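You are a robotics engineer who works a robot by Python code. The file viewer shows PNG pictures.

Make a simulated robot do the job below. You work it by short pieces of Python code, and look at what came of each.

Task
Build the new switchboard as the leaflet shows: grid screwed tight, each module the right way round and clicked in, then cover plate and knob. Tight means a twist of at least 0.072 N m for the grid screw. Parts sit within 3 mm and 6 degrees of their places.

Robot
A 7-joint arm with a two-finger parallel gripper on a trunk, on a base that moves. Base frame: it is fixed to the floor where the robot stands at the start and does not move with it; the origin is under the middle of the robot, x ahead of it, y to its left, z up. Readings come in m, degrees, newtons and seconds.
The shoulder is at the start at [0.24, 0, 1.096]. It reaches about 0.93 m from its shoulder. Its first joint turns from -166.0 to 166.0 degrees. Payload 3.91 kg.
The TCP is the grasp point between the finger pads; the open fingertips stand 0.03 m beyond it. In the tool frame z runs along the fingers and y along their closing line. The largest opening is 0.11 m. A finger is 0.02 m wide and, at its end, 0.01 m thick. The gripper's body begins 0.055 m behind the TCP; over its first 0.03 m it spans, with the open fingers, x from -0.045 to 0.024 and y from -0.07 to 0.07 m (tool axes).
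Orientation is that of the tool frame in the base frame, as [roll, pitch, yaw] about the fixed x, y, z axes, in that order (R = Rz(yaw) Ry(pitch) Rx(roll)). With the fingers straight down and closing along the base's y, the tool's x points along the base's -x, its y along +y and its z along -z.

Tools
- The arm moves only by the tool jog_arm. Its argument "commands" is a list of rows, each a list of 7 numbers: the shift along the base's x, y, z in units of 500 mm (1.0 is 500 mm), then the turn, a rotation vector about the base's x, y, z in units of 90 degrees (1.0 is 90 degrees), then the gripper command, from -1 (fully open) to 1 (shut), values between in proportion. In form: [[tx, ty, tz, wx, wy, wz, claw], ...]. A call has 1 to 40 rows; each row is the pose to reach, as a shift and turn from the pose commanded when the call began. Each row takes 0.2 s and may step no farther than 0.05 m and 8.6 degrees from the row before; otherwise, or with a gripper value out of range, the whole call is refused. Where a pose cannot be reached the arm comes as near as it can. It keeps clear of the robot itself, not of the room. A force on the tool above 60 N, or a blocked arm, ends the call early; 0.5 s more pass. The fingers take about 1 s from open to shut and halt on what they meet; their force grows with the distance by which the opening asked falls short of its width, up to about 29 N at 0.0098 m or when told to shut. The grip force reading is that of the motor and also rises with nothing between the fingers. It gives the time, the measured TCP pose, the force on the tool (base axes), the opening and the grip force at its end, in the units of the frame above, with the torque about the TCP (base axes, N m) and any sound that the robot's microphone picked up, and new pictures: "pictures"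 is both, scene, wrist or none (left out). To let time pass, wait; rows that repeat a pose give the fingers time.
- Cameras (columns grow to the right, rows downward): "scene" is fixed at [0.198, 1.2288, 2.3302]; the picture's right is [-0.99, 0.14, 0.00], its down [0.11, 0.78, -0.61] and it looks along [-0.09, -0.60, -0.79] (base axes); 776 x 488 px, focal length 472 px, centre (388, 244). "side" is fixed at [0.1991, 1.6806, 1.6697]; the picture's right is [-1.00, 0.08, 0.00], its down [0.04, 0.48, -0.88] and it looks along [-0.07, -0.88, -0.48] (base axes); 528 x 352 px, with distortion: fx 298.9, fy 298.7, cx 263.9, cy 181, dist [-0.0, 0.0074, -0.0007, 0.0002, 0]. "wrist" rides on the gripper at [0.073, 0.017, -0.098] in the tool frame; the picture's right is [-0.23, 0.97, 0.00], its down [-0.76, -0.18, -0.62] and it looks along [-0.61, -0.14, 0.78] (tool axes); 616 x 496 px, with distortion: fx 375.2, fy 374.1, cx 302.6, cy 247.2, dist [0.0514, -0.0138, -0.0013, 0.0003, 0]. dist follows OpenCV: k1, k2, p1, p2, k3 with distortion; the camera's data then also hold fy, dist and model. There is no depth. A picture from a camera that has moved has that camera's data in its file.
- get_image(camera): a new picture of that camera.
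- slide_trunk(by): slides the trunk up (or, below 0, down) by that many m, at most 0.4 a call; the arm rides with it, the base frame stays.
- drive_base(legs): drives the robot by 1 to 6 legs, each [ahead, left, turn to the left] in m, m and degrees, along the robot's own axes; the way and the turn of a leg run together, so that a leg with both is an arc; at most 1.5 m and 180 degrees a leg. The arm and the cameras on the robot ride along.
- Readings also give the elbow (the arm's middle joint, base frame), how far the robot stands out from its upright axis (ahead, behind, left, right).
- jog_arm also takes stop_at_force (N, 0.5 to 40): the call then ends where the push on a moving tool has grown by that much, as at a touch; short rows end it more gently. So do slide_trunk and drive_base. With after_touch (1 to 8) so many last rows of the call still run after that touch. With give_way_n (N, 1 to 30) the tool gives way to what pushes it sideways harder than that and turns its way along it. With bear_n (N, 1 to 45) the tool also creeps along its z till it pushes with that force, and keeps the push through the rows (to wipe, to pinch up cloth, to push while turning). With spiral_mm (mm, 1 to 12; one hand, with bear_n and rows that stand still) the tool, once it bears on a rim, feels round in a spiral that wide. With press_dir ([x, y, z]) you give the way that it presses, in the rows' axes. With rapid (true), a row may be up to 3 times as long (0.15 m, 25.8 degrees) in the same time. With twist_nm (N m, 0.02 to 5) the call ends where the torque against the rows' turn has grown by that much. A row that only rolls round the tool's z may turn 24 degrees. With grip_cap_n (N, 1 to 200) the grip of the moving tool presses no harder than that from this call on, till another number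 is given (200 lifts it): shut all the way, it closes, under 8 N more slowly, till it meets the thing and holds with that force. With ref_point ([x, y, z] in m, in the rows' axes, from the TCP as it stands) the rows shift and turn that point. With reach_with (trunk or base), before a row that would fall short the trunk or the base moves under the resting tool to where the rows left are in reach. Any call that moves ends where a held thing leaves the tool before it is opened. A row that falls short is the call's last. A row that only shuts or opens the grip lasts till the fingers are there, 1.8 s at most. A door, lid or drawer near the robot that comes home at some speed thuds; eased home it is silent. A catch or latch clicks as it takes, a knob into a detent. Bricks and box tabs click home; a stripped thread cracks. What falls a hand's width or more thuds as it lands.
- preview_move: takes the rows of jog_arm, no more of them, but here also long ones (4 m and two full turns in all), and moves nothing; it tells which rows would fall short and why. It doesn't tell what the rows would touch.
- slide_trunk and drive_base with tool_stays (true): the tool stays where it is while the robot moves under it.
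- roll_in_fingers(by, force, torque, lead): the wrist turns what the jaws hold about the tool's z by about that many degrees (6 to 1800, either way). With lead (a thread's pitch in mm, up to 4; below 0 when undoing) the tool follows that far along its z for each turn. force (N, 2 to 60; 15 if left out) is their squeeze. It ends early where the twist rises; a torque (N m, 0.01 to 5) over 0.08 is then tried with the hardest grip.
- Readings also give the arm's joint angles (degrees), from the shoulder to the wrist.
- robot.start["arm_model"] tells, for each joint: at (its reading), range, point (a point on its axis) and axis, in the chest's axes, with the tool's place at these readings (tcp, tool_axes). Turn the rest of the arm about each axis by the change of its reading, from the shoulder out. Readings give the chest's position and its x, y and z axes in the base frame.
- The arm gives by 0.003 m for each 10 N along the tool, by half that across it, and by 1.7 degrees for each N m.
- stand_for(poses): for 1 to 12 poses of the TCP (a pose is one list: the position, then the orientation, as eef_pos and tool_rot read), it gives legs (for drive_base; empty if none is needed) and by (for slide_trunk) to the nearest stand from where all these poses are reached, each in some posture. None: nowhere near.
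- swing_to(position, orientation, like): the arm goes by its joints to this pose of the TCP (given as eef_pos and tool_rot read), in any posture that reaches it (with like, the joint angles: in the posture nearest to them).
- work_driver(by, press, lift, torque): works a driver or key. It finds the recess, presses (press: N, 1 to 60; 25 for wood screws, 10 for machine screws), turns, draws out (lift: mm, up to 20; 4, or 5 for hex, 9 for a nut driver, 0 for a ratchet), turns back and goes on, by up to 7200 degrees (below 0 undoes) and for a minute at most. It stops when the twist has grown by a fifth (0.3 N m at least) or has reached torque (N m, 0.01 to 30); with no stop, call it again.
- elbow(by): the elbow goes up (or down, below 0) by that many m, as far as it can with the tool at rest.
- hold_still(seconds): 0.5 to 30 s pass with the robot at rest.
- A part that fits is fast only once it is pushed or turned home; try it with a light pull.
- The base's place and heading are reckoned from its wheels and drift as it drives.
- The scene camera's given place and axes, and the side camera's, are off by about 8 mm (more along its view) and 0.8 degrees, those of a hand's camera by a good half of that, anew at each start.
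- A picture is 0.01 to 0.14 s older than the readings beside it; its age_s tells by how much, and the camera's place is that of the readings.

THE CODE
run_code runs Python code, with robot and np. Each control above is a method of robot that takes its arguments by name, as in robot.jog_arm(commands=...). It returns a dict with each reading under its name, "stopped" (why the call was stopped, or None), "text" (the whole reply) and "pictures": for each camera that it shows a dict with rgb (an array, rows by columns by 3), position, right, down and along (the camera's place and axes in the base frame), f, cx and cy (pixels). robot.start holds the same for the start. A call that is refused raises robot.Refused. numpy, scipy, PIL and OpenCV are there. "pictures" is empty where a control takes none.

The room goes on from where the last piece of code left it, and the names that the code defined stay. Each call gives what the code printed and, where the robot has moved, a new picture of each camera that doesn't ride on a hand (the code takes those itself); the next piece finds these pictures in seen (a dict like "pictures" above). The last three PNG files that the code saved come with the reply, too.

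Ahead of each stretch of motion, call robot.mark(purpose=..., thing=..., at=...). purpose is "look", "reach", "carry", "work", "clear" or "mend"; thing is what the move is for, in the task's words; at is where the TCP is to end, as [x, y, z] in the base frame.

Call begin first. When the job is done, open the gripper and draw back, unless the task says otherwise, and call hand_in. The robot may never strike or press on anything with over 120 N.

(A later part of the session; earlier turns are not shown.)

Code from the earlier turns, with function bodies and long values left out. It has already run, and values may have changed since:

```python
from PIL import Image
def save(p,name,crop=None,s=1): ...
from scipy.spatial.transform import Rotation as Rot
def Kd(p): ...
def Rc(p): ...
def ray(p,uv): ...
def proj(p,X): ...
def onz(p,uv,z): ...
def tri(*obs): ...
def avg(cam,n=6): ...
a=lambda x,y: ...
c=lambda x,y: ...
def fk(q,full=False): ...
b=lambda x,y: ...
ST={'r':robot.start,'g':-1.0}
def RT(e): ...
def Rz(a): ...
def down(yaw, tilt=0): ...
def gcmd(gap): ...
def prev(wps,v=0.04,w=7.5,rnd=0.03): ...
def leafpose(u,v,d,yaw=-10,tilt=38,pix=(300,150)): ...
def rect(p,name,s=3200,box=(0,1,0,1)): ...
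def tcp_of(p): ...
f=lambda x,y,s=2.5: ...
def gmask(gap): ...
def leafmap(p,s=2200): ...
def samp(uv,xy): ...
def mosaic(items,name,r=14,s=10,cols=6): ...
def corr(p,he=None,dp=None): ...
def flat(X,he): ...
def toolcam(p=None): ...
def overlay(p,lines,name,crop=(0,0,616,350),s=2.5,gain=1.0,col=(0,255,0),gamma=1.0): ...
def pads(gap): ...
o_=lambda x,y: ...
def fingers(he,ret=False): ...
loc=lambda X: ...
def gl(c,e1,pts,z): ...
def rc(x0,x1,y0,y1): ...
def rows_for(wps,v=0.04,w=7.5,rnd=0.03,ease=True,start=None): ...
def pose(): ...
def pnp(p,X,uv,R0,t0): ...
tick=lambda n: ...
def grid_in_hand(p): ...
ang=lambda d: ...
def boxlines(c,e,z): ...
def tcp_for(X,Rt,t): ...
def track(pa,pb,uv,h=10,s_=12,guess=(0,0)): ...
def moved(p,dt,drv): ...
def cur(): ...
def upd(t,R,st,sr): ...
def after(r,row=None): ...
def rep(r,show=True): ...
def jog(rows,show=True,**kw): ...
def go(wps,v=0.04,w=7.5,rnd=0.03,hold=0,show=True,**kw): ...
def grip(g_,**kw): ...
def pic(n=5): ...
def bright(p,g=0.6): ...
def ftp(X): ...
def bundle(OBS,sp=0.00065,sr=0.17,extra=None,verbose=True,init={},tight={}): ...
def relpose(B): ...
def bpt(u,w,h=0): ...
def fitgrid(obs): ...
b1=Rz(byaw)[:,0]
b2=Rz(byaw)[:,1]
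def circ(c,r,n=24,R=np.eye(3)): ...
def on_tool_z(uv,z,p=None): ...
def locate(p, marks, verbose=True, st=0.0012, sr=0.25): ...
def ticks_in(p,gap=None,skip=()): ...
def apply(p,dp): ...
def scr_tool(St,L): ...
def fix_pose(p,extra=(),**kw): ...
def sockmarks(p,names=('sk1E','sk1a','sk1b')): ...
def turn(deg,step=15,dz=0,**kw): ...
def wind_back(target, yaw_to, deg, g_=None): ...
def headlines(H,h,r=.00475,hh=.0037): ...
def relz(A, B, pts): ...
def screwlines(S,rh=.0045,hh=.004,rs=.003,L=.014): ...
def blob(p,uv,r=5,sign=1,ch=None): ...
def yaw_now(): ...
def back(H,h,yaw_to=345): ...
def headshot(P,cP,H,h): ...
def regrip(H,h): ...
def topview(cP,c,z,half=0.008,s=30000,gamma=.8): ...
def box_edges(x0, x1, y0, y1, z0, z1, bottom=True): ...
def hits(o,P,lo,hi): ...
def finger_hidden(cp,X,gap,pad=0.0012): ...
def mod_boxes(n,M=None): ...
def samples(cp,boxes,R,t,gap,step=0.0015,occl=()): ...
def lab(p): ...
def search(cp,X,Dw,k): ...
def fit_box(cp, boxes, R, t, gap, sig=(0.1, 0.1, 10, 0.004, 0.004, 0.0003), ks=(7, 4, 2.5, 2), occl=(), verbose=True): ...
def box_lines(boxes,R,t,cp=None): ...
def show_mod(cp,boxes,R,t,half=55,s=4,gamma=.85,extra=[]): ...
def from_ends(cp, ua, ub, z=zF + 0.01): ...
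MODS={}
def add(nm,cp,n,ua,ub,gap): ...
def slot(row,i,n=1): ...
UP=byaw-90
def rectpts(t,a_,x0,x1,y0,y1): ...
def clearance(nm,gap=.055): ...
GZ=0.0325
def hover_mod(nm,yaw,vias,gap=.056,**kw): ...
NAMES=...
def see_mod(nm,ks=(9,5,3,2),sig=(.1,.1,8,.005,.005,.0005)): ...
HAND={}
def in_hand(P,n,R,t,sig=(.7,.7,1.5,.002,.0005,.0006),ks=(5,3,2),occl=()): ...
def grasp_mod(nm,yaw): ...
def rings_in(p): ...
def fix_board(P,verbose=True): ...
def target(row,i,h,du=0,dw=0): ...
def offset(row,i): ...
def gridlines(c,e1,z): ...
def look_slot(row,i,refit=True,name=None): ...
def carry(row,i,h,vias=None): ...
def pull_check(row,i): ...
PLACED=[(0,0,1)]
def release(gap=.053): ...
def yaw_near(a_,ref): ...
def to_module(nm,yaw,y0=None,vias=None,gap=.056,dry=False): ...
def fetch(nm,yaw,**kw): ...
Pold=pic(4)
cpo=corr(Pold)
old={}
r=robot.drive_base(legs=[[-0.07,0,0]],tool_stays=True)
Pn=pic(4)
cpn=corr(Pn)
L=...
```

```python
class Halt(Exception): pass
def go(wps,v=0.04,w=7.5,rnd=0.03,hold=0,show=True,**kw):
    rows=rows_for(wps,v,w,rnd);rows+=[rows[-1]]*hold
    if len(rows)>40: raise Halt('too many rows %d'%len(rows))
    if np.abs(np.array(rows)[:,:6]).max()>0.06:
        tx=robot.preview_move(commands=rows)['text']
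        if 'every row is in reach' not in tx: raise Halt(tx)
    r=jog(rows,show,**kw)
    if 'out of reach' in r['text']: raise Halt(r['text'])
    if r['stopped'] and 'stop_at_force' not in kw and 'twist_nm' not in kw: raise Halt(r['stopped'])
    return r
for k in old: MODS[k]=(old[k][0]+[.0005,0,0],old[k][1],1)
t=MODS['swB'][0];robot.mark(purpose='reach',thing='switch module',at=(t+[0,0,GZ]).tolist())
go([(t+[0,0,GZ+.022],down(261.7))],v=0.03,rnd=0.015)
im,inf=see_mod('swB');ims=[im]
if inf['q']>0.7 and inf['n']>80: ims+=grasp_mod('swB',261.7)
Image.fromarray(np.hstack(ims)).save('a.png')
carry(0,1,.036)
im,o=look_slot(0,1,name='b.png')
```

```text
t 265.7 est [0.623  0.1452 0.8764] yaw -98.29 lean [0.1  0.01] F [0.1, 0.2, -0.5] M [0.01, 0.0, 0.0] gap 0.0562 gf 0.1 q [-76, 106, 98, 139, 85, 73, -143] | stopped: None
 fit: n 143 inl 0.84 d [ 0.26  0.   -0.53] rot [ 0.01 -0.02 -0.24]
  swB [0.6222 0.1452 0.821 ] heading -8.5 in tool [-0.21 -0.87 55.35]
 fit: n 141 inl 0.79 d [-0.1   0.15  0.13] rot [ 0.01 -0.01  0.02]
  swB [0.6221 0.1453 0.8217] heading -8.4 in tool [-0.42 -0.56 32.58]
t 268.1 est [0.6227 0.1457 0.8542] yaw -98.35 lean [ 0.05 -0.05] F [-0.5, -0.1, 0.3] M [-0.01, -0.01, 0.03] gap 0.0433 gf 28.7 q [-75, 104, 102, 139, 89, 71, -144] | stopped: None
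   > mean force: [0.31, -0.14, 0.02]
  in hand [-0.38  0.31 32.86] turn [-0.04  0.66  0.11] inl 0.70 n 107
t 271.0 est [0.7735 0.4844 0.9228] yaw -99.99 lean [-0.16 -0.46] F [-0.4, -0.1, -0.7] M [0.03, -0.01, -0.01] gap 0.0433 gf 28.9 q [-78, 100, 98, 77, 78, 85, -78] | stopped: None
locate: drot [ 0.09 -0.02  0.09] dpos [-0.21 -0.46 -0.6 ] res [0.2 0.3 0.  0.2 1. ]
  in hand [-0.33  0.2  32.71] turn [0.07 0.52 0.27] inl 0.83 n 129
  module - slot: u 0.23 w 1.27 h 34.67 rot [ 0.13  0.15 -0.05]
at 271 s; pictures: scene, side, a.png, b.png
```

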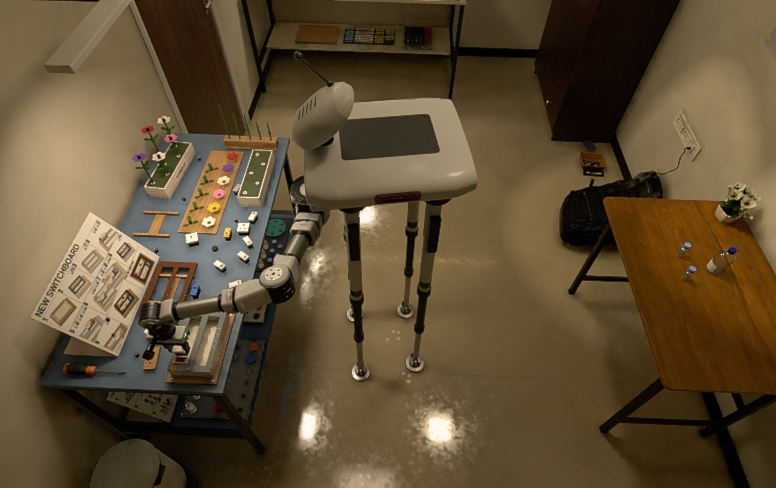

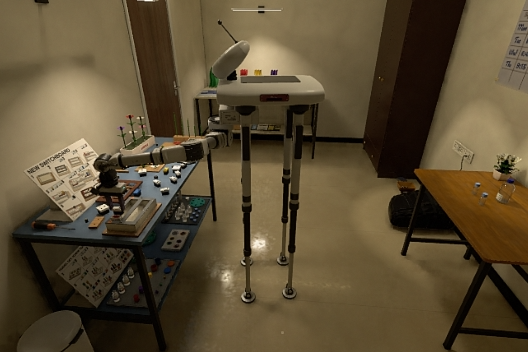

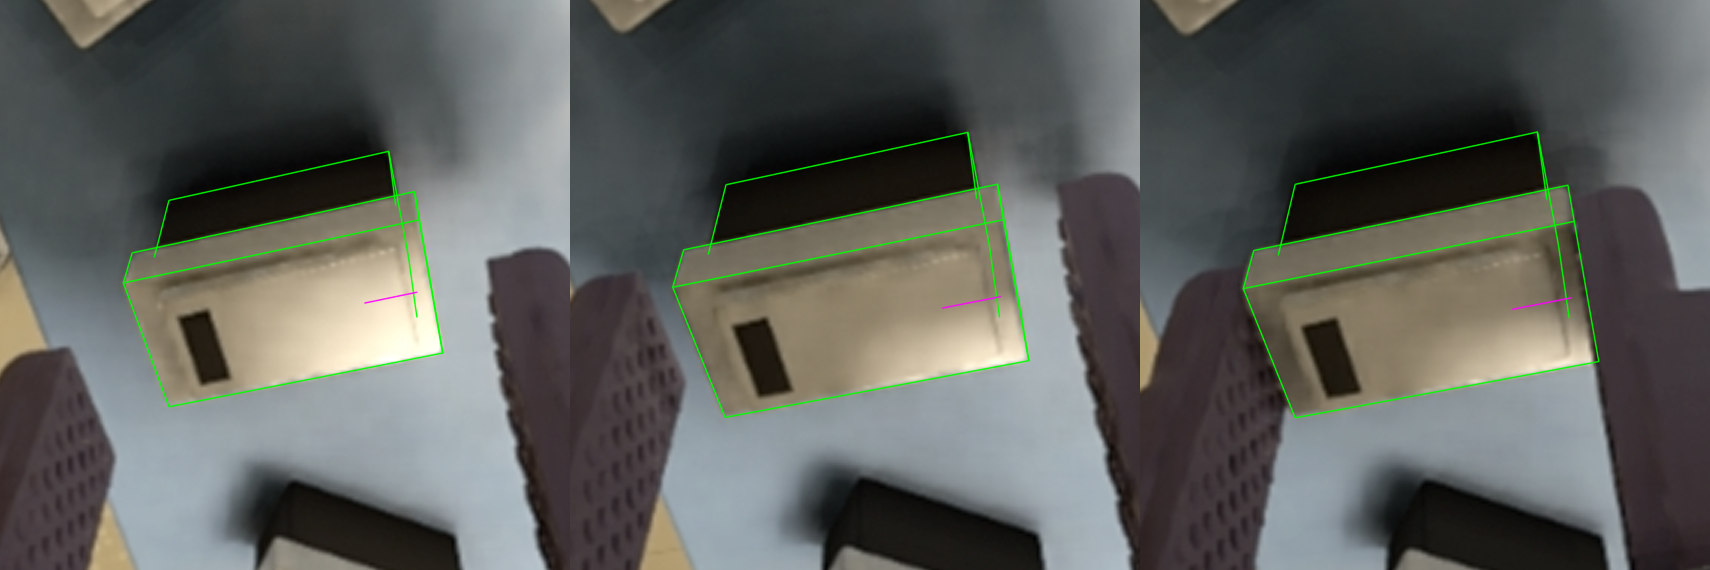

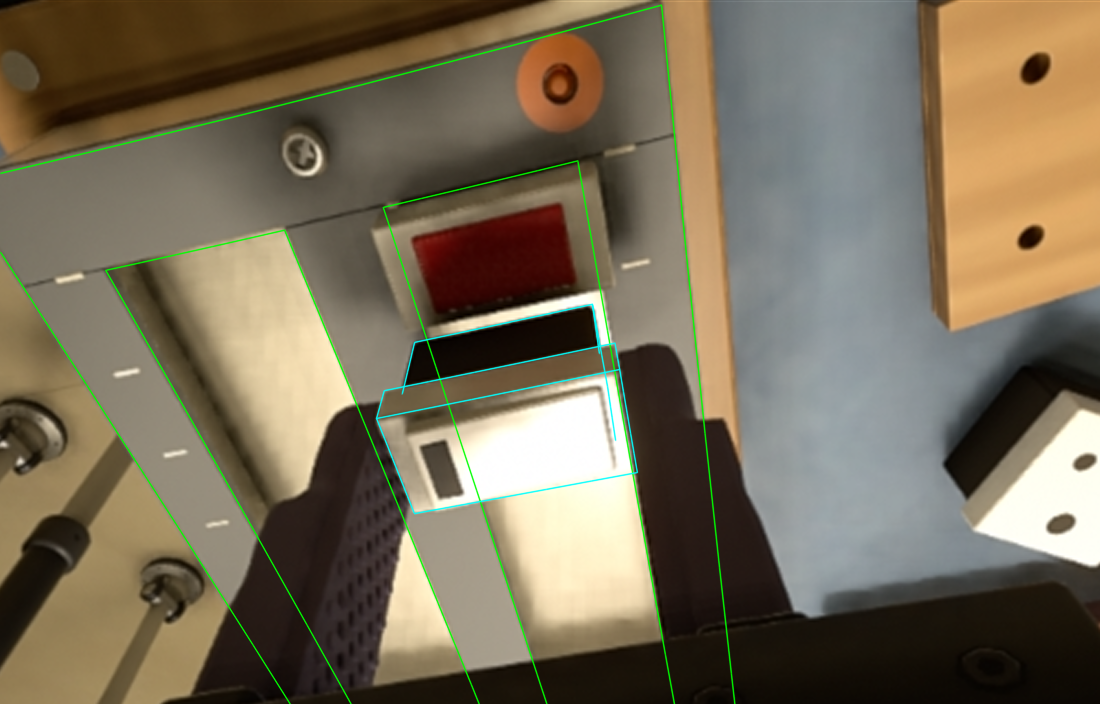

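```python
def held_occl(cp,X):
    t,R=cur();Rm=R@HAND['R'];tm=t+R@HAND['t'];o=(cp['position']-tm)@Rm;Q=(X-tm)@Rm;h=np.zeros(len(X),bool)
    for bx in mod_boxes(HAND['n']): h|=hits(o,Q,np.array(bx[0::2])-.001,np.array(bx[1::2])+.001)
    return h
def check_placed(cp,row,i,n,occl=()):
    R,t,inf=fit_box(cp,mod_boxes(n)[:1],Rz(UP),slot(row,i,n),ST['r']['finger_gap'],sig=(.5,.5,1,.001,.001,.001),ks=(3,2),occl=occl,verbose=False);d=t-slot(row,i,n)
    print('  placed',(row,i),'u %.2f w %.2f h %.2f'%(d@b1*1e3,d@b2*1e3,d[2]*1e3),np.degrees(Rot.from_matrix(Rz(-UP)@R).as_rotvec()).round(2),'inl %.2f n %d'%(inf['q'],inf['n']))
check_placed(corr(pic(4)),0,0,1,[held_occl])
def insert(row,i,du=-0.2,Fmax=22):
    ims=[];h0=offset(row,i)[2]*1e-3
    p,Rt=target(row,i,.0145,du)
    r=go([(target(row,i,max(h0-.004,.0245),du)[0],Rt),(p,Rt)],v=0.005,rnd=0.001,stop_at_force=5)
    im,o=look_slot(row,i,refit=False);ims.append(im)
    if r['stopped'] and o[2]>15: 
        Image.fromarray(im).save('c.png');raise Halt('blocked high')
    robot.mark(purpose='work',thing=NAMES[HAND['nm']],at=target(row,i,0)[0].tolist())
    p,Rt=target(row,i,-.006,du)
    r=go([(target(row,i,min(o[2]*1e-3-.001,.0125),du)[0],Rt),(p,Rt)],v=0.0025,rnd=0.0005,stop_at_force=Fmax)
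    snap='snap' in r['text'] or 'click' in r['text']
    im,o=look_slot(row,i,refit=False);ims.append(im);Image.fromarray(np.vstack(ims)).save('c.png')
    if not snap or o[2]>2: raise Halt('no snap')
    im,o2,Fz=pull_check(row,i)
    if o2[2]-o[2]>0.8: raise Halt('came out')
    PLACED.append((row,i,HAND['n']));MODS.pop(HAND['nm'])
MODS.pop('red')
insert(0,1)
```

```text
placed (0, 0) u -0.33 w -0.79 h -0.59 [0.38 0.18 0.07] inl 0.81 n 125
  module - slot: u 0.23 w 1.27 h 34.67 rot [ 0.13  0.15 -0.05]
t 272.5 est [0.7744 0.4836 0.903 ] yaw -100.34 lean [-0.11 -0.19] F [-0.2, 2.5, 1.6] M [0.13, -0.02, 0.0] gap 0.0433 gf 28.9 q [-78, 99, 99, 78, 79, 84, -78] | stopped: None
locate: drot [ 0.01 -0.05 -0.08] dpos [-0.88 -0.19 -0.32] res [0.1 0.1 0.2 0.1]
  module - slot: u -0.12 w 0.93 h 15.22 rot [ 0.33  0.1  -0.57]
t 274.6 est [0.7755 0.4829 0.8882] yaw -99.98 lean [ 0.31 -0.04] F [1.5, 2.3, 12.3] M [0.13, -0.09, 0.01] gap 0.0433 gf 29.2 q [-78, 98, 100, 78, 80, 82, -79] | stopped: None
   > heard: snap
locate: drot [ 0.02  0.02 -0.  ] dpos [-1.21  0.13 -0.83] res [0.5 0.3 1.3 0.2 0.2]
  module - slot: u -0.27 w -0.01 h -0.16 rot [ 0.56 -0.21 -0.13]
t 275.3 est [0.7755 0.4828 0.8881] yaw -99.98 lean [ 0.28 -0.03] F [4.1, 3.3, -6.2] M [0.17, -0.18, 0.01] gap 0.0433 gf 29.6 q [-78, 98, 100, 78, 80, 82, -79] | stopped: None
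locate: drot [0.02 0.04 0.01] dpos [-1.2   0.16 -0.77] res [0.5 0.3 1.2 0.2 0.2]
  module - slot: u -0.27 w -0.01 h -0.14 rot [ 0.56 -0.17 -0.13]
at 275 s; pictures: scene, side, c.png
```

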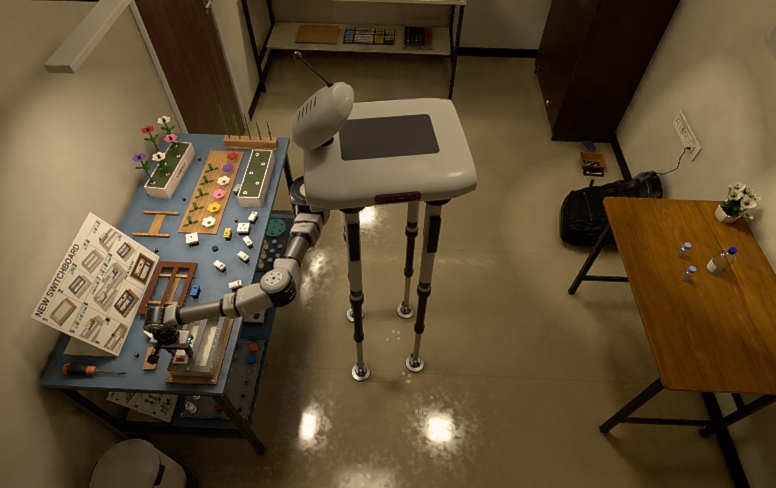

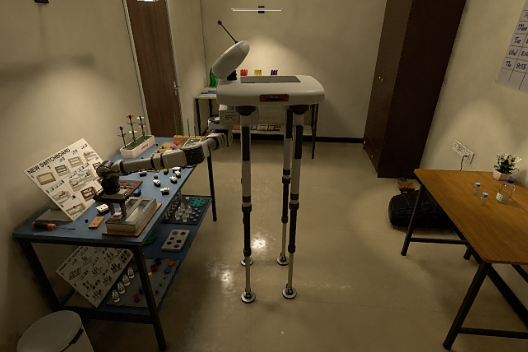

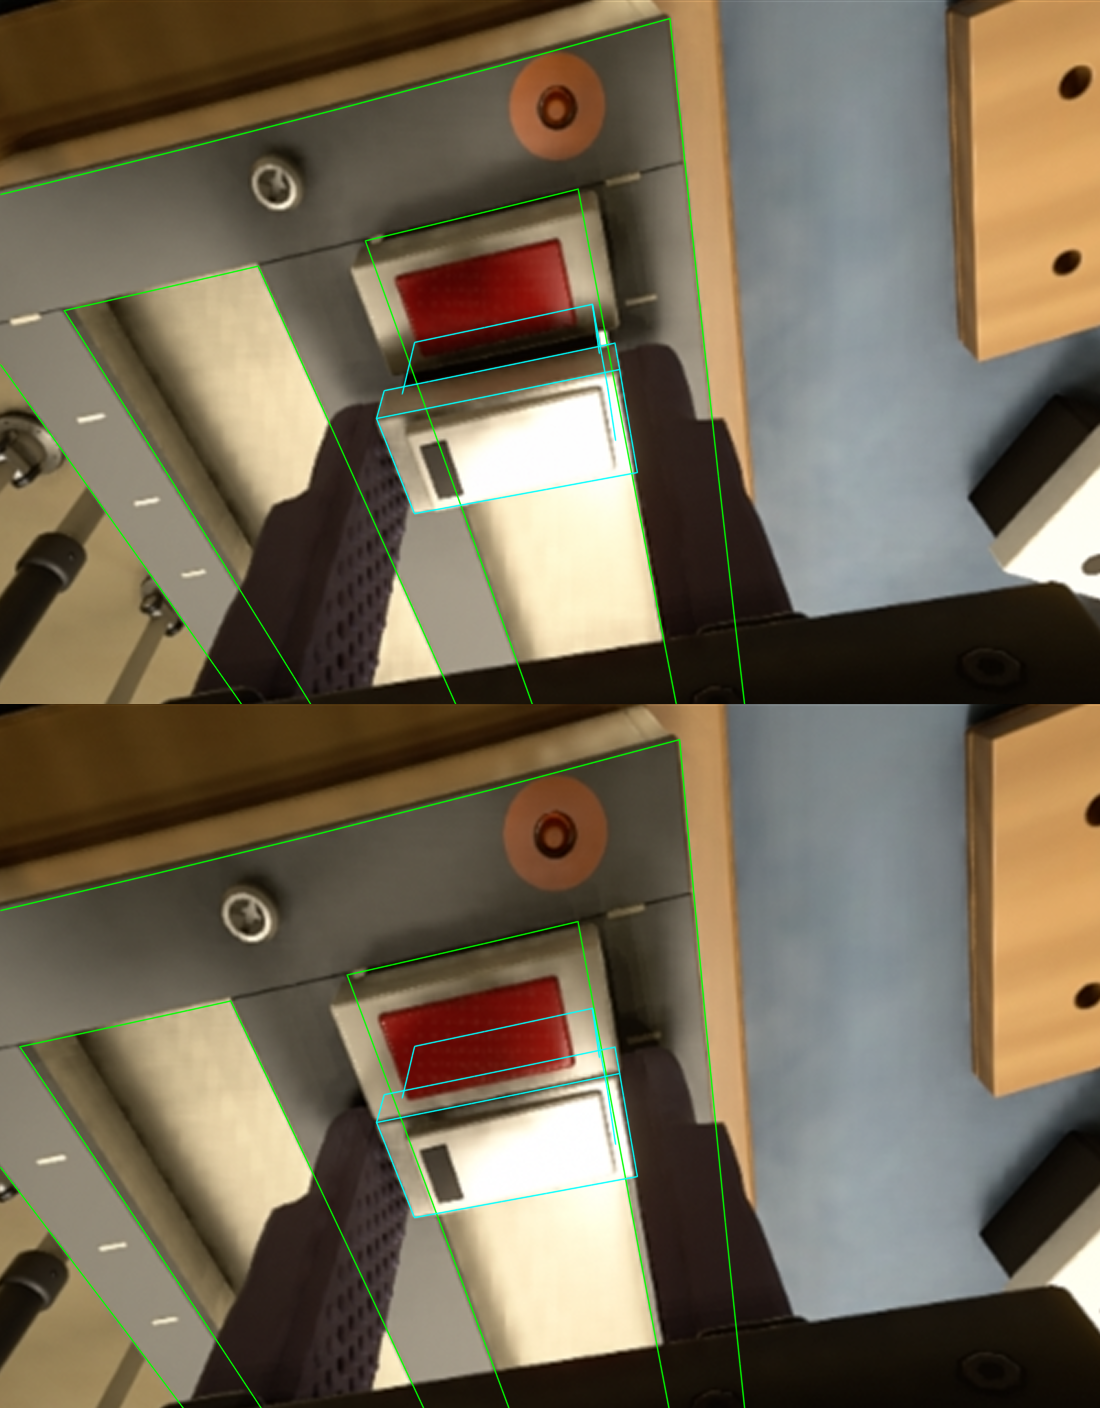

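```python
WR=31.6
release()
if fetch('swD',229.7):
    carry(0,2,.036);im,o=look_slot(0,2,name='b.png')
```

```text
t 279.4 est [0.6933 0.1058 0.8759] yaw -130.48 lean [-0.32 -0.28] F [0.4, 0.0, -1.1] M [0.01, 0.0, 0.0] gap 0.0563 gf 0.1 q [-63, 103, 99, 126, 84, 75, -111] | stopped: None
 fit: n 132 inl 0.89 d [ 3.1  -0.53  0.02] rot [ 0.   -0.   -1.32]
  swD [0.6978 0.1079 0.8216] heading -41.6 in tool [ 4.92  2.09 54.25]
 fit: n 130 inl 0.82 d [-0.6   0.59 -0.64] rot [ 0.   -0.01  0.03]
  swD [0.6972 0.1085 0.8209] heading -41.6 in tool [-0.15 -0.67 33.94]
t 281.6 est [0.6979 0.1082 0.8548] yaw -131.20 lean [-0.3  -0.05] F [-0.3, -0.1, 0.7] M [-0.01, -0.02, 0.0] gap 0.0431 gf 29.4 q [-62, 102, 102, 125, 86, 74, -110] | stopped: None
   > mean force: [-0.46, -0.03, 0.06]
  in hand [-0.82  0.44 34.45] turn [-0.03  0.47  0.14] inl 0.78 n 95
t 284.4 est [0.7725 0.4624 0.9254] yaw -100.04 lean [ 0.14 -0.07] F [0.8, 0.4, -0.2] M [-0.01, 0.0, 0.0] gap 0.0431 gf 29.3 q [-78, 102, 98, 82, 77, 84, -82] | stopped: None
locate: drot [-0.   -0.03  0.04] dpos [-0.92 -0.48 -0.29] res [0.4 0.1 0.1 0.  0.1]
  in hand [-0.82  0.42 34.34] turn [0.05 0.44 0.4 ] inl 0.80 n 131
  module - slot: u 0.65 w -0.97 h 36.01 rot [ 0.4  -0.13 -0.28]
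at 284 s; pictures: scene, side, a.png, b.png
```

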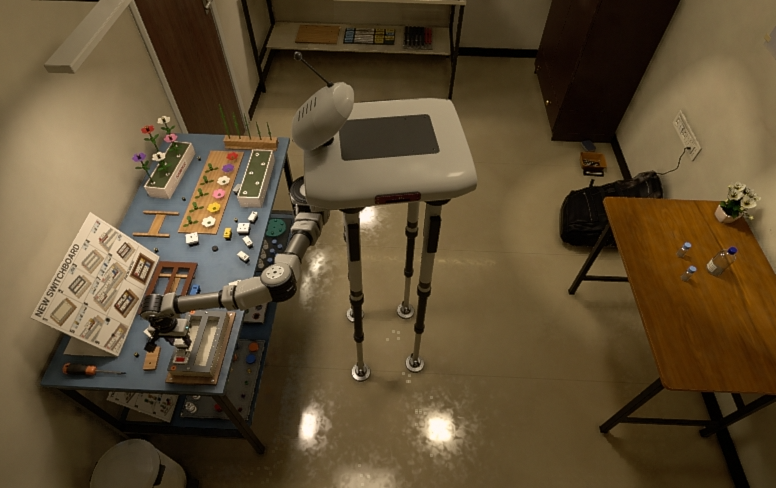

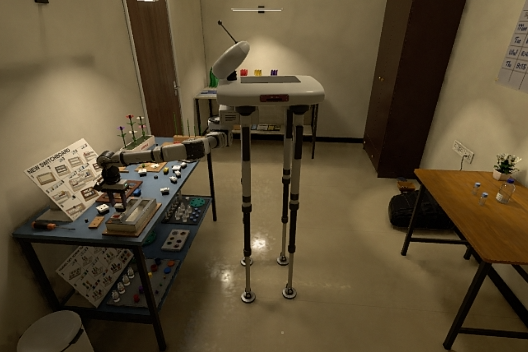

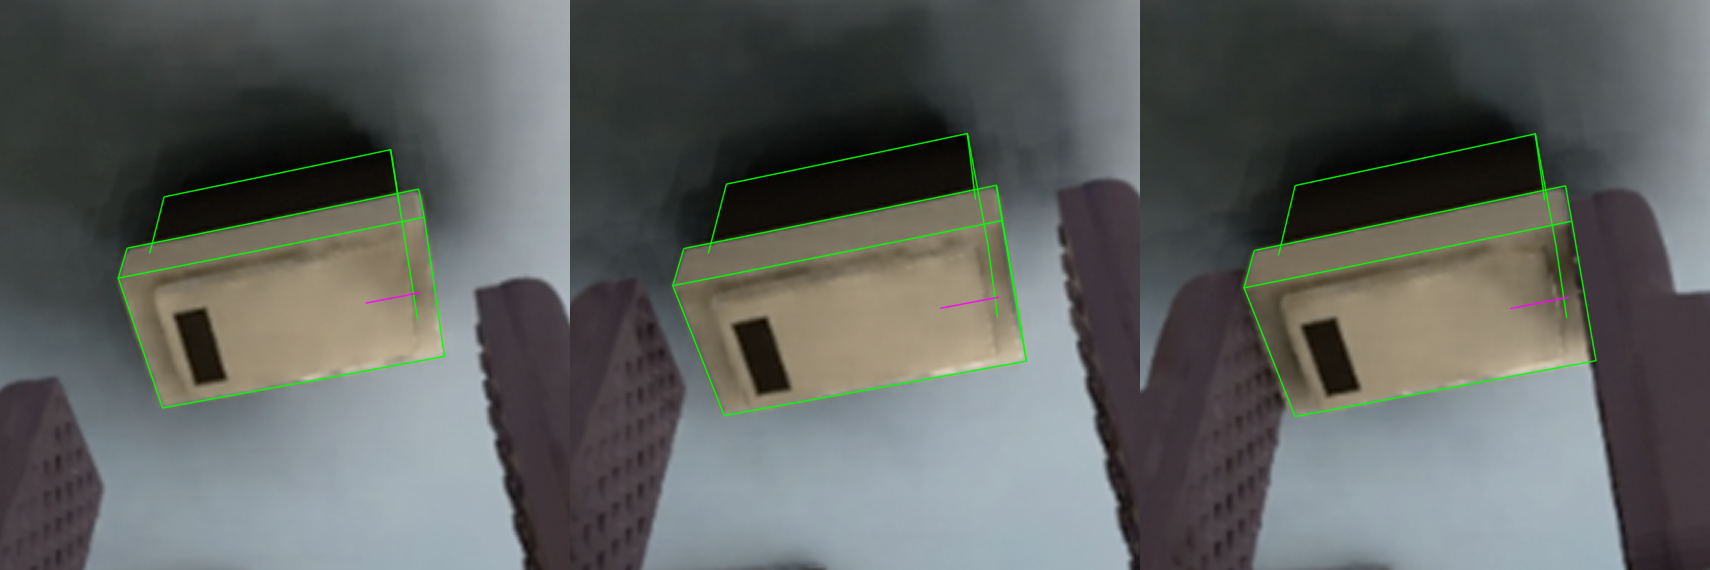

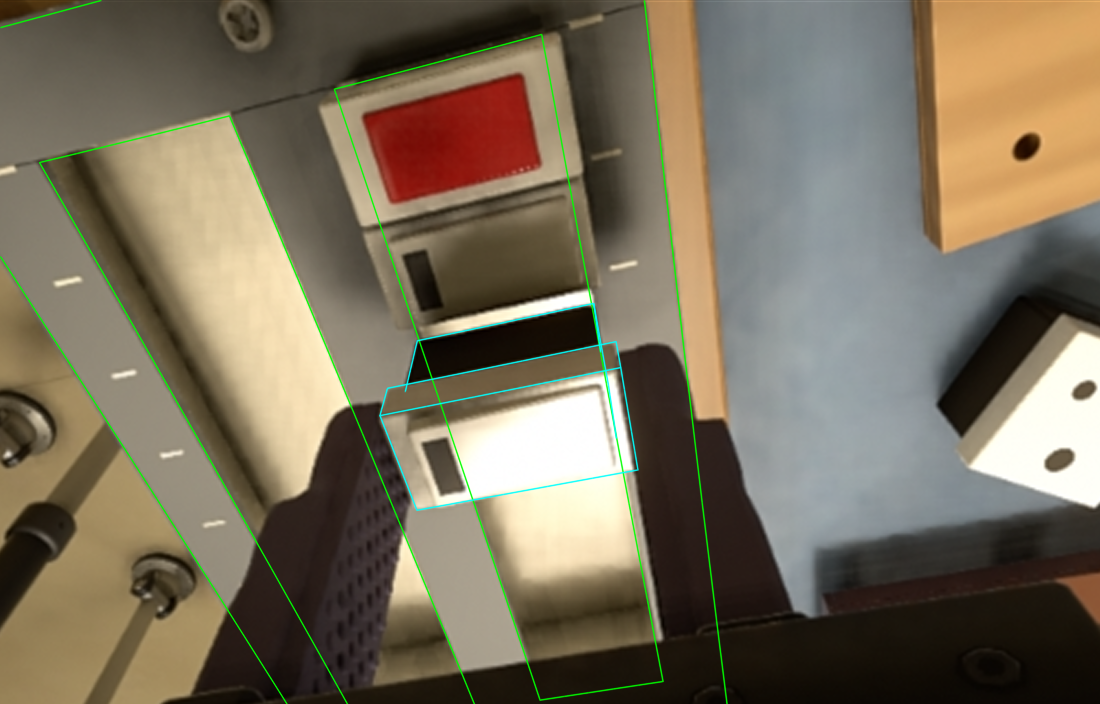

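```python
insert(0,2,du=0)
release()
if fetch('swC',225.6):
    carry(0,3,.036);im,o=look_slot(0,3,name='b.png')
import os
os.remove('c.png')
```

```text
module - slot: u 0.65 w -0.97 h 36.01 rot [ 0.4  -0.13 -0.28]
t 285.7 est [0.7699 0.4623 0.9058] yaw -100.14 lean [ 0.23 -0.09] F [-0.1, -1.3, 1.2] M [-0.07, 0.0, -0.03] gap 0.0431 gf 28.9 q [-79, 100, 99, 82, 78, 83, -82] | stopped: None
locate: drot [-0.02 -0.04  0.14] dpos [-0.5  -0.24 -0.68] res [0.3 0.3 0.1 0.2 0.4]
  module - slot: u 0.33 w 1.14 h 15.97 rot [ 0.38 -0.24 -0.28]
t 288.2 est [0.7712 0.4624 0.8895] yaw -100.12 lean [-0.09  0.15] F [0.5, 1.6, 12.3] M [0.01, 0.02, 0.0] gap 0.0431 gf 29.1 q [-78, 99, 100, 82, 80, 82, -82] | stopped: None
   > heard: snap
locate: drot [-0.04  0.01  0.13] dpos [-1.23 -0.7  -0.05] res [0.2 0.6 0.1 0.2 0.3]
  module - slot: u 0.19 w 0.74 h 0.33 rot [ 0.53  0.17 -0.27]
t 288.8 est [0.7709 0.4621 0.8895] yaw -100.06 lean [-0.32 -0.01] F [1.8, 1.2, -6.4] M [0.06, -0.09, 0.04] gap 0.0431 gf 29.3 q [-78, 99, 100, 82, 79, 82, -82] | stopped: None
locate: drot [-0.03 -0.01  0.05] dpos [-0.66 -0.28 -0.05] res [0.2 0.7 0.  0.1 0.3]
  module - slot: u 0.25 w 0.67 h 0.28 rot [ 0.35  0.35 -0.29]
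t 293.6 est [0.6084 0.0742 0.8805] yaw -134.61 lean [-0.34 -0.18] F [0.1, 0.3, 0.6] M [0.06, 0.0, 0.0] gap 0.0563 gf 0.0 q [-65, 106, 97, 141, 85, 73, -120] | stopped: None
 fit: n 167 inl 0.75 d [ 0.61 -0.13  0.37] rot [ 0.02 -0.01 -0.38]
  swC [0.6091 0.0754 0.8219] heading -44.7 in tool [ 1.76 -0.2  58.6 ]
 fit: n 147 inl 0.76 d [ 0.7   0.35 -0.29] rot [ 0.01 -0.01  0.25]
  swC [0.6098 0.0758 0.8213] heading -44.5 in tool [-2.03 -0.38 31.32]
t 295.8 est [0.6093 0.0752 0.8529] yaw -134.47 lean [0.22 0.19] F [-0.5, -0.3, -0.3] M [0.01, 0.0, -0.02] gap 0.0431 gf 29.0 q [-63, 105, 102, 141, 90, 71, -122] | stopped: None
  in hand [-0.19  0.26 31.52] turn [-0.05  0.6  -0.15] inl 0.73 n 106
t 298.8 est [0.7679 0.4399 0.9213] yaw -100.29 lean [-0.05 -0.37] F [-0.1, -0.1, -0.4] M [0.0, 0.02, 0.06] gap 0.0431 gf 29.3 q [-79, 103, 98, 86, 76, 83, -85] | stopped: None
locate: drot [ 0.02 -0.    0.01] dpos [-0.31  0.25 -0.21] res [0.1 0.4 0.3 0.3 0.1]
  in hand [-0.25  0.13 31.54] turn [ 0.08  0.22 -0.01] inl 0.84 n 129
  module - slot: u 1.49 w -0.43 h 34.73 rot [-0.13  0.06 -0.15]
at 299 s; pictures: scene, side, a.png, b.png
```

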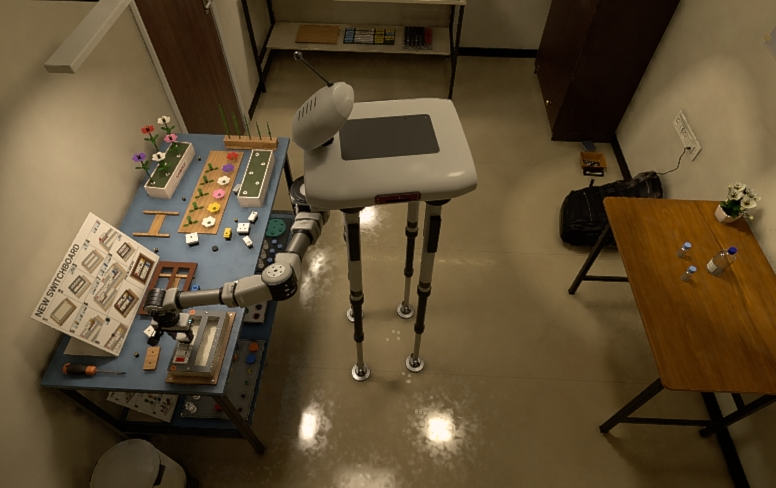

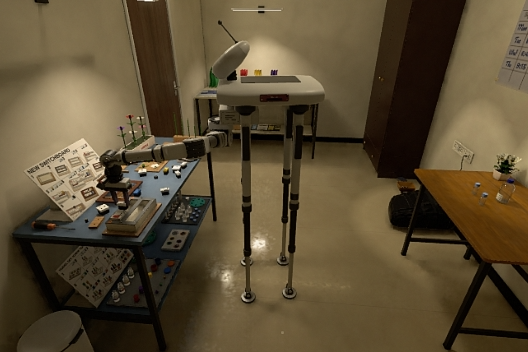

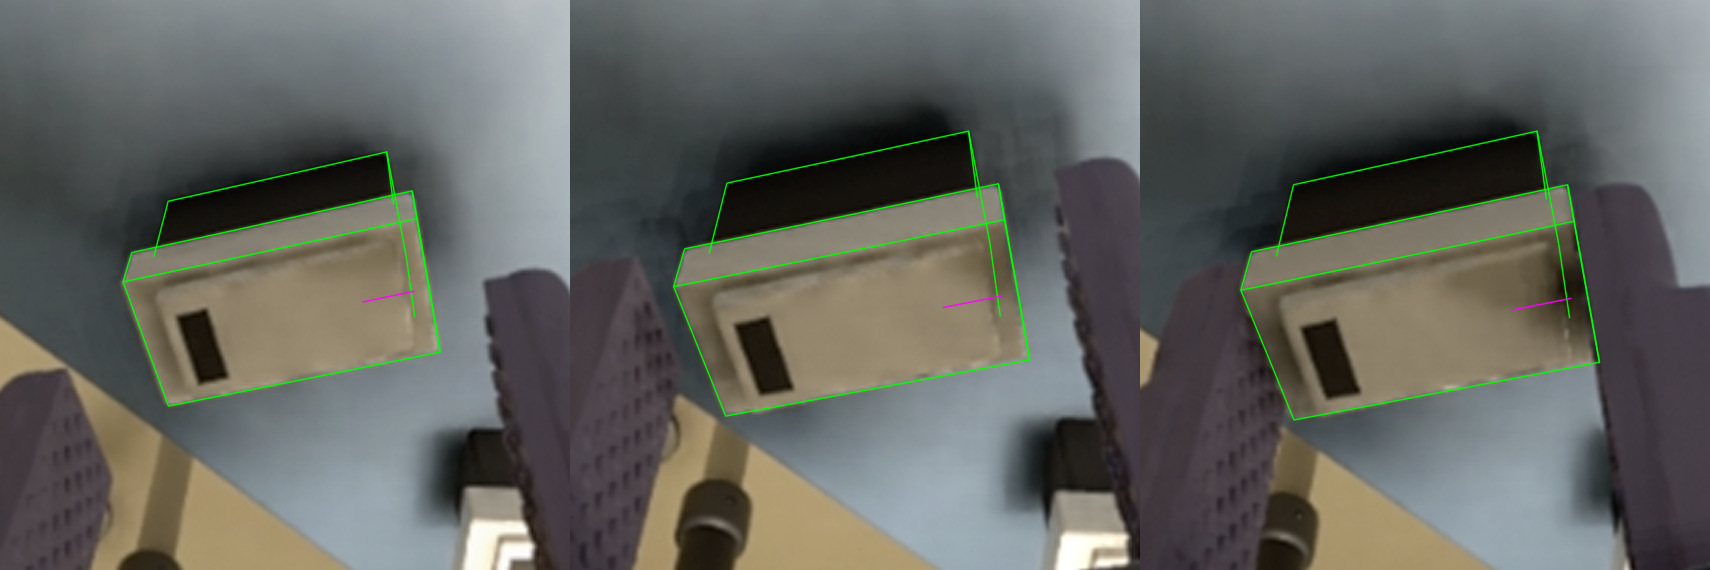

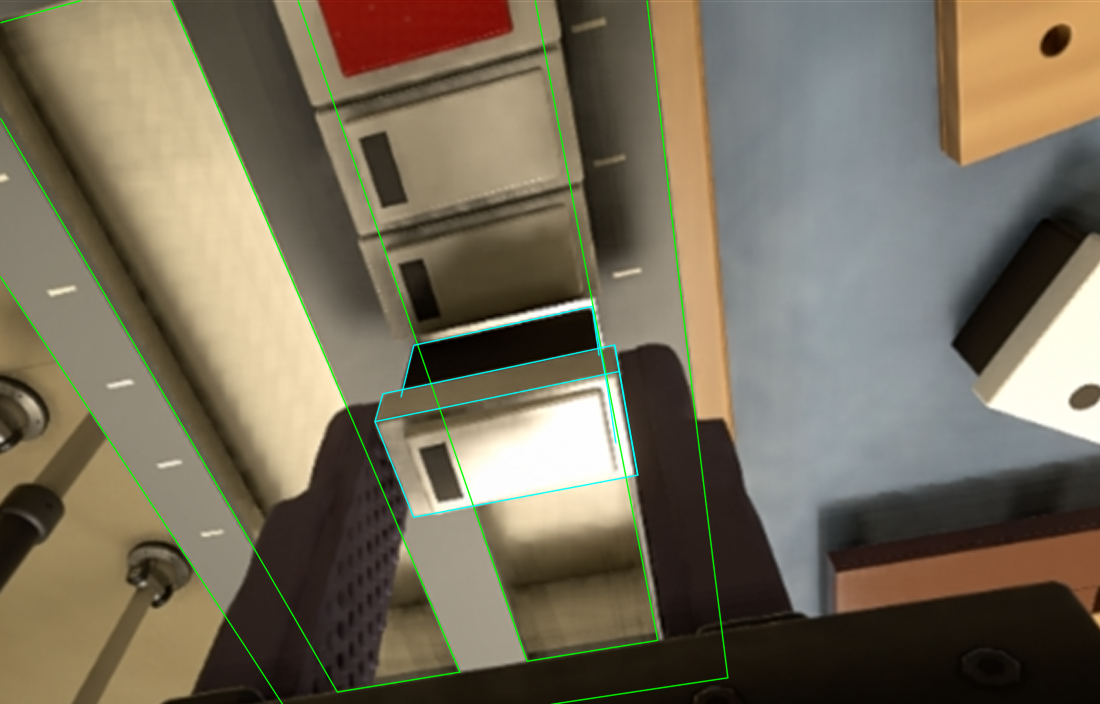

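```python
WR=31.35
insert(0,3,du=0)
to_module('reg',281.8,dry=True);to_module('reg',101.8,dry=True)
```

```text
module - slot: u 1.49 w -0.68 h 34.73 rot [-0.13  0.06 -0.15]
t 300.2 est [0.765  0.4378 0.9021] yaw -100.31 lean [ 0.03 -0.44] F [0.9, -0.5, 0.2] M [-0.03, -0.02, 0.01] gap 0.0431 gf 29.8 q [-79, 101, 100, 87, 78, 81, -86] | stopped: None
locate: drot [ 0.04 -0.02  0.12] dpos [ 0.28 -0.3   0.04] res [0.2 0.  0.3 0.1]
  module - slot: u -1.55 w 1.03 h 15.75 rot [-0.17 -0.04 -0.07]
t 302.5 est [0.767  0.4394 0.8869] yaw -99.80 lean [0.36 0.14] F [-0.5, 0.1, 15.0] M [-0.07, 0.06, 0.03] gap 0.0431 gf 28.8 q [-79, 100, 100, 87, 80, 80, -86] | stopped: None
   > heard: snap
locate: drot [0.05 0.02 0.12] dpos [-0.77 -0.66  0.22] res [0.2 0.4 0.1]
  module - slot: u 0.20 w 0.23 h 0.74 rot [ 0.46 -0.22  0.44]
t 303.2 est [0.7667 0.4394 0.8868] yaw -99.72 lean [0.16 0.01] F [0.1, -0.1, -6.0] M [0.03, -0.04, 0.02] gap 0.0431 gf 28.9 q [-79, 100, 100, 87, 79, 80, -86] | stopped: None
locate: drot [0.04 0.   0.1 ] dpos [-0.43 -0.58  0.07] res [0.2 0.3 0.1]
  module - slot: u 0.26 w 0.29 h 0.55 rot [ 0.3  -0.07  0.51]
15 rows: every row is in reach
23 rows: every row is in reach
at 303 s; pictures: scene, side, c.png
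```

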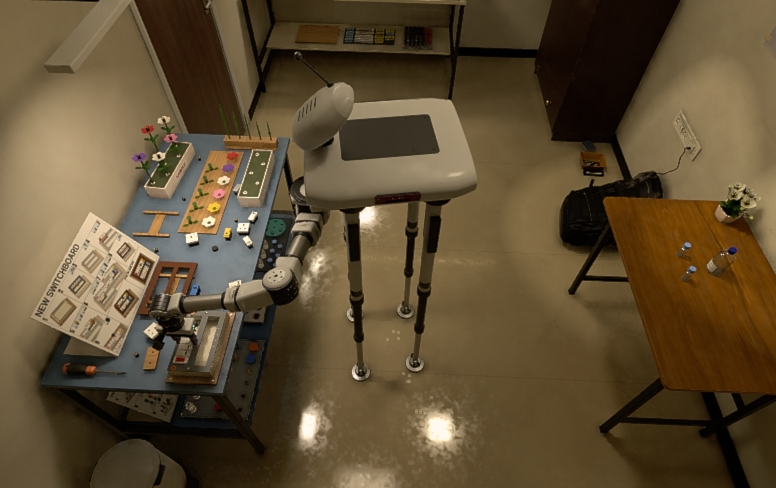

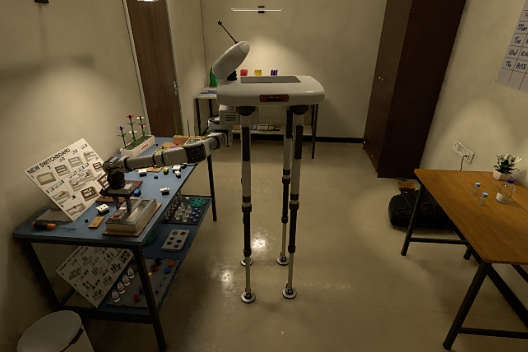

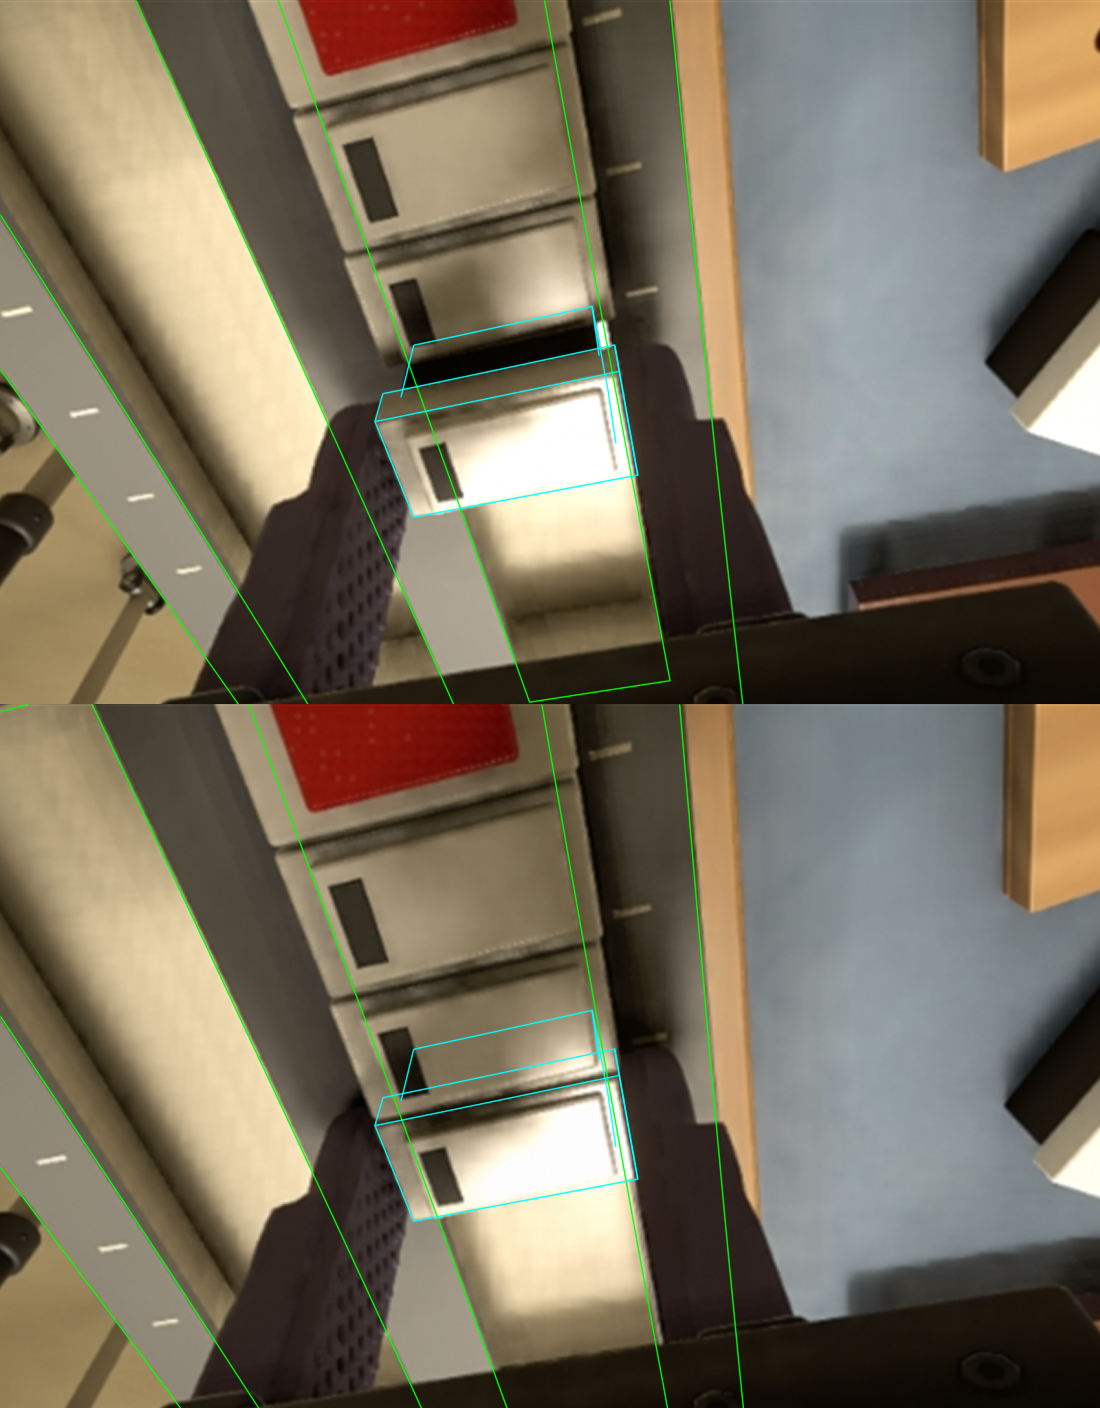

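```python
def carry2(row,i,y0,h=.036):
    p,Rt=target(row,i,h);t,R=cur();robot.mark(purpose='carry',thing=NAMES[HAND['nm']],at=target(row,i,0)[0].tolist())
    x=-Rt[:,0];y1=ang(x)%360;y0=yaw_near(yaw_now(),y0);top=max(p[2]+.02,.95)
    n=4;W=[(np.r_[t[:2]+(p[:2]-t[:2])*k/n,top-(.005 if k==1 else 0)],down(y0+(y1-y0)*k/n)) for k in range(1,n)]
    return go([(t+[0,0,.045],None)]+W+[(np.r_[p[:2],top],Rt),(p,Rt)],v=0.042,w=8.2,rnd=0.02)
release()
if fetch('reg',281.8):
    carry2(0,4,281.8);im,o=look_slot(0,4,name='b.png')
os.remove('c.png')
```

```text
t 307.8 est [ 0.8171 -0.0405  0.8776] yaw -78.76 lean [-0.45  0.23] F [0.2, -0.3, 0.3] M [0.0, 0.0, -0.02] gap 0.0563 gf 0.0 q [-31, 104, 104, 97, 76, 75, -163] | stopped: None
 fit: n 197 inl 1.00 d [0.87 1.15 0.2 ] rot [ 0.08  0.04 -0.1 ]
  reg [ 0.8177 -0.0396  0.8217] heading -168.3 in tool [ 0.53  1.17 55.86]
 fit: n 196 inl 0.95 d [-0.3  -0.18  0.5 ] rot [ 0.05  0.03 -0.11]
  reg [ 0.8174 -0.0397  0.822 ] heading -168.4 in tool [ 0.12  0.71 34.71]
t 310.2 est [ 0.8168 -0.0398  0.8568] yaw -78.29 lean [-0.09 -0.33] F [-0.6, 0.0, 0.1] M [-0.05, 0.02, 0.02] gap 0.0433 gf 28.9 q [-31, 103, 105, 97, 79, 73, -164] | stopped: None
   > mean force: [0.01, 0.15, -0.07]
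  in hand [ 0.04  0.13 34.62] turn [-0.    0.56  0.24] inl 0.99 n 159
Traceback (most recent call last):
  File "code83", line 9, in <module>
    carry2(0,4,281.8);im,o=look_slot(0,4,name='b.png')
    ~~~~~~^^^^^^^^^^^
  File "code83", line 6, in carry2
    return go([(t+[0,0,.045],None)]+W+[(np.r_[p[:2],top],Rt),(p,Rt)],v=0.042,w=8.2,rnd=0.02)
  File "code78", line 8, in go
    if 'every row is in reach' not in tx: raise Halt(tx)
                                          ^^^^^^^^^^^^^^
Halt: would fall short: row 25, 26, 27, 28 (row 25: the arm would meet the robot's body; short by 0.006 m and 116.0 degrees; another posture of the arm reaches the last pose; with reach_with the robot looks for a place from which the rows are in reach)
at 310 s; pictures: scene, side, a.png
```

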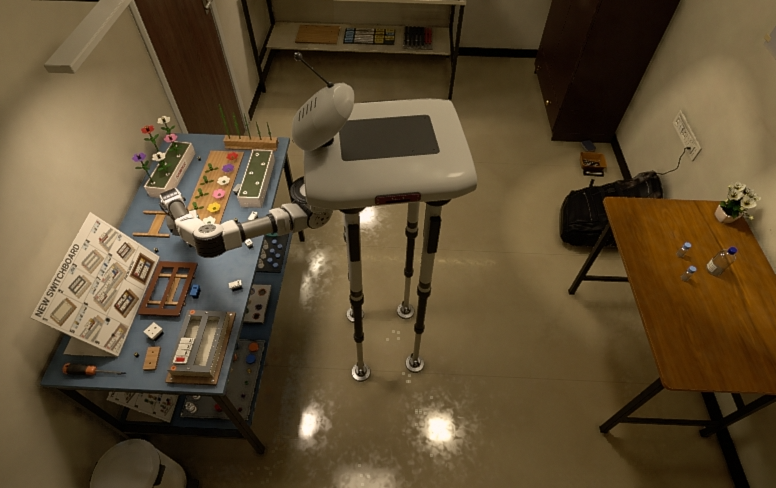

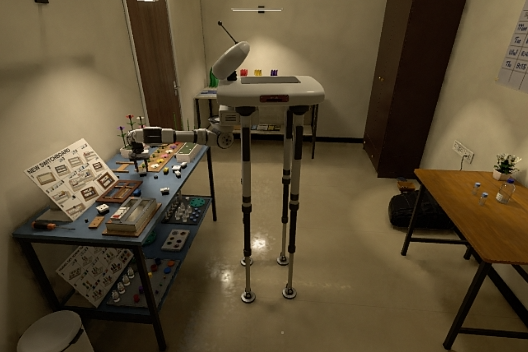

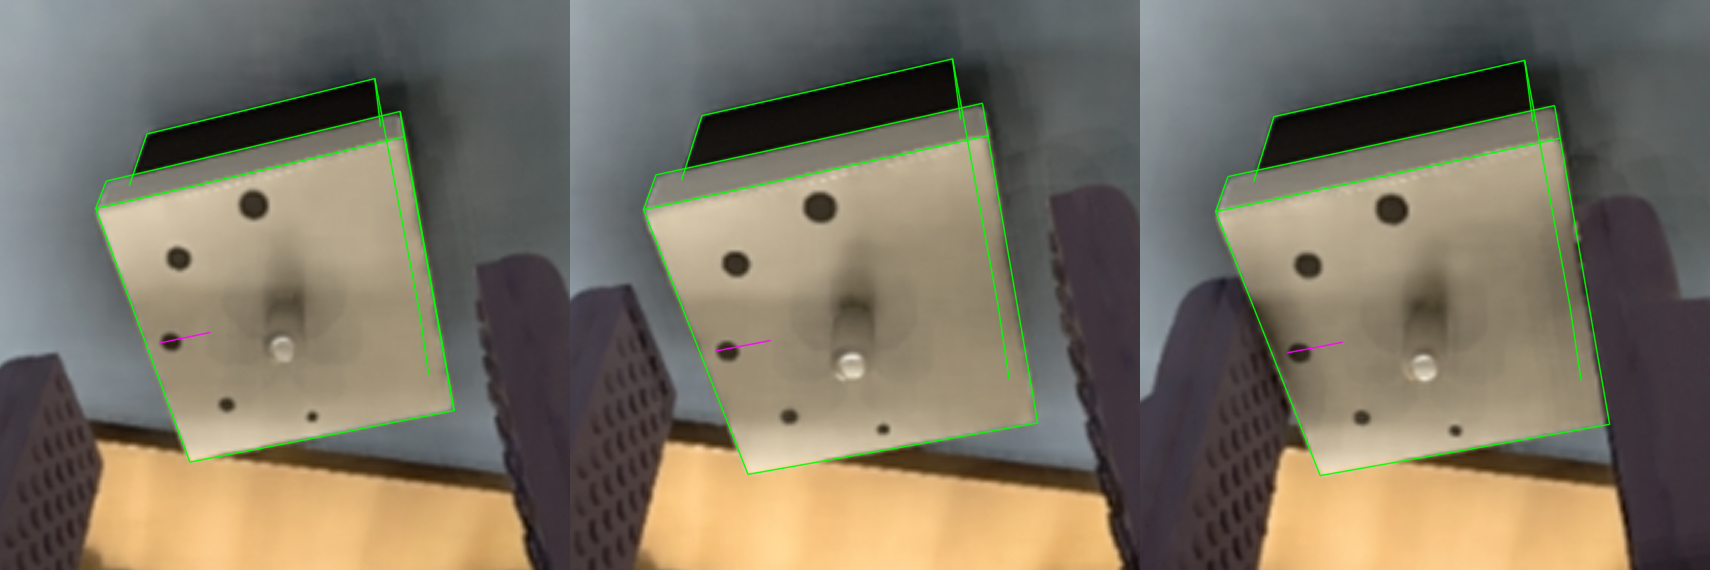

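```python
_rows_for=rows_for
def rows_for(*a_,**k):
    rows=_rows_for(*a_,**k);pv=np.zeros(3)
    for r_ in rows:
        v=np.array(r_[3:6]);n=np.linalg.norm(v)
        if n>1e-6:
            v2=v*(1-4/n)
            if np.linalg.norm(v2-pv)<np.linalg.norm(v-pv): v=v2
        r_[3:6]=[float(x) for x in v];pv=v
    return rows
carry2(0,4,281.8);im,o=look_slot(0,4,name='b.png')
```

```text
t 316.3 est [0.7624 0.4076 0.9246] yaw 80.38 lean [-0.25  0.32] F [0.5, 0.6, -0.6] M [0.0, 0.0, 0.03] gap 0.0433 gf 28.3 q [-80, 95, 89, 92, 86, 92, 88] | stopped: None
locate: drot [-0.05 -0.02  0.07] dpos [-0.94  0.25 -0.35] res [0.1 0.2 0.1 0.1 0.2 0.2 0.1 0.3]
  in hand [ 0.01  0.12 34.73] turn [-0.1   0.83  0.23] inl 0.90 n 162
  module - slot: u 3.18 w 0.13 h 34.75 rot [-0.59  0.36  0.34]
at 316 s; pictures: scene, side, b.png
```

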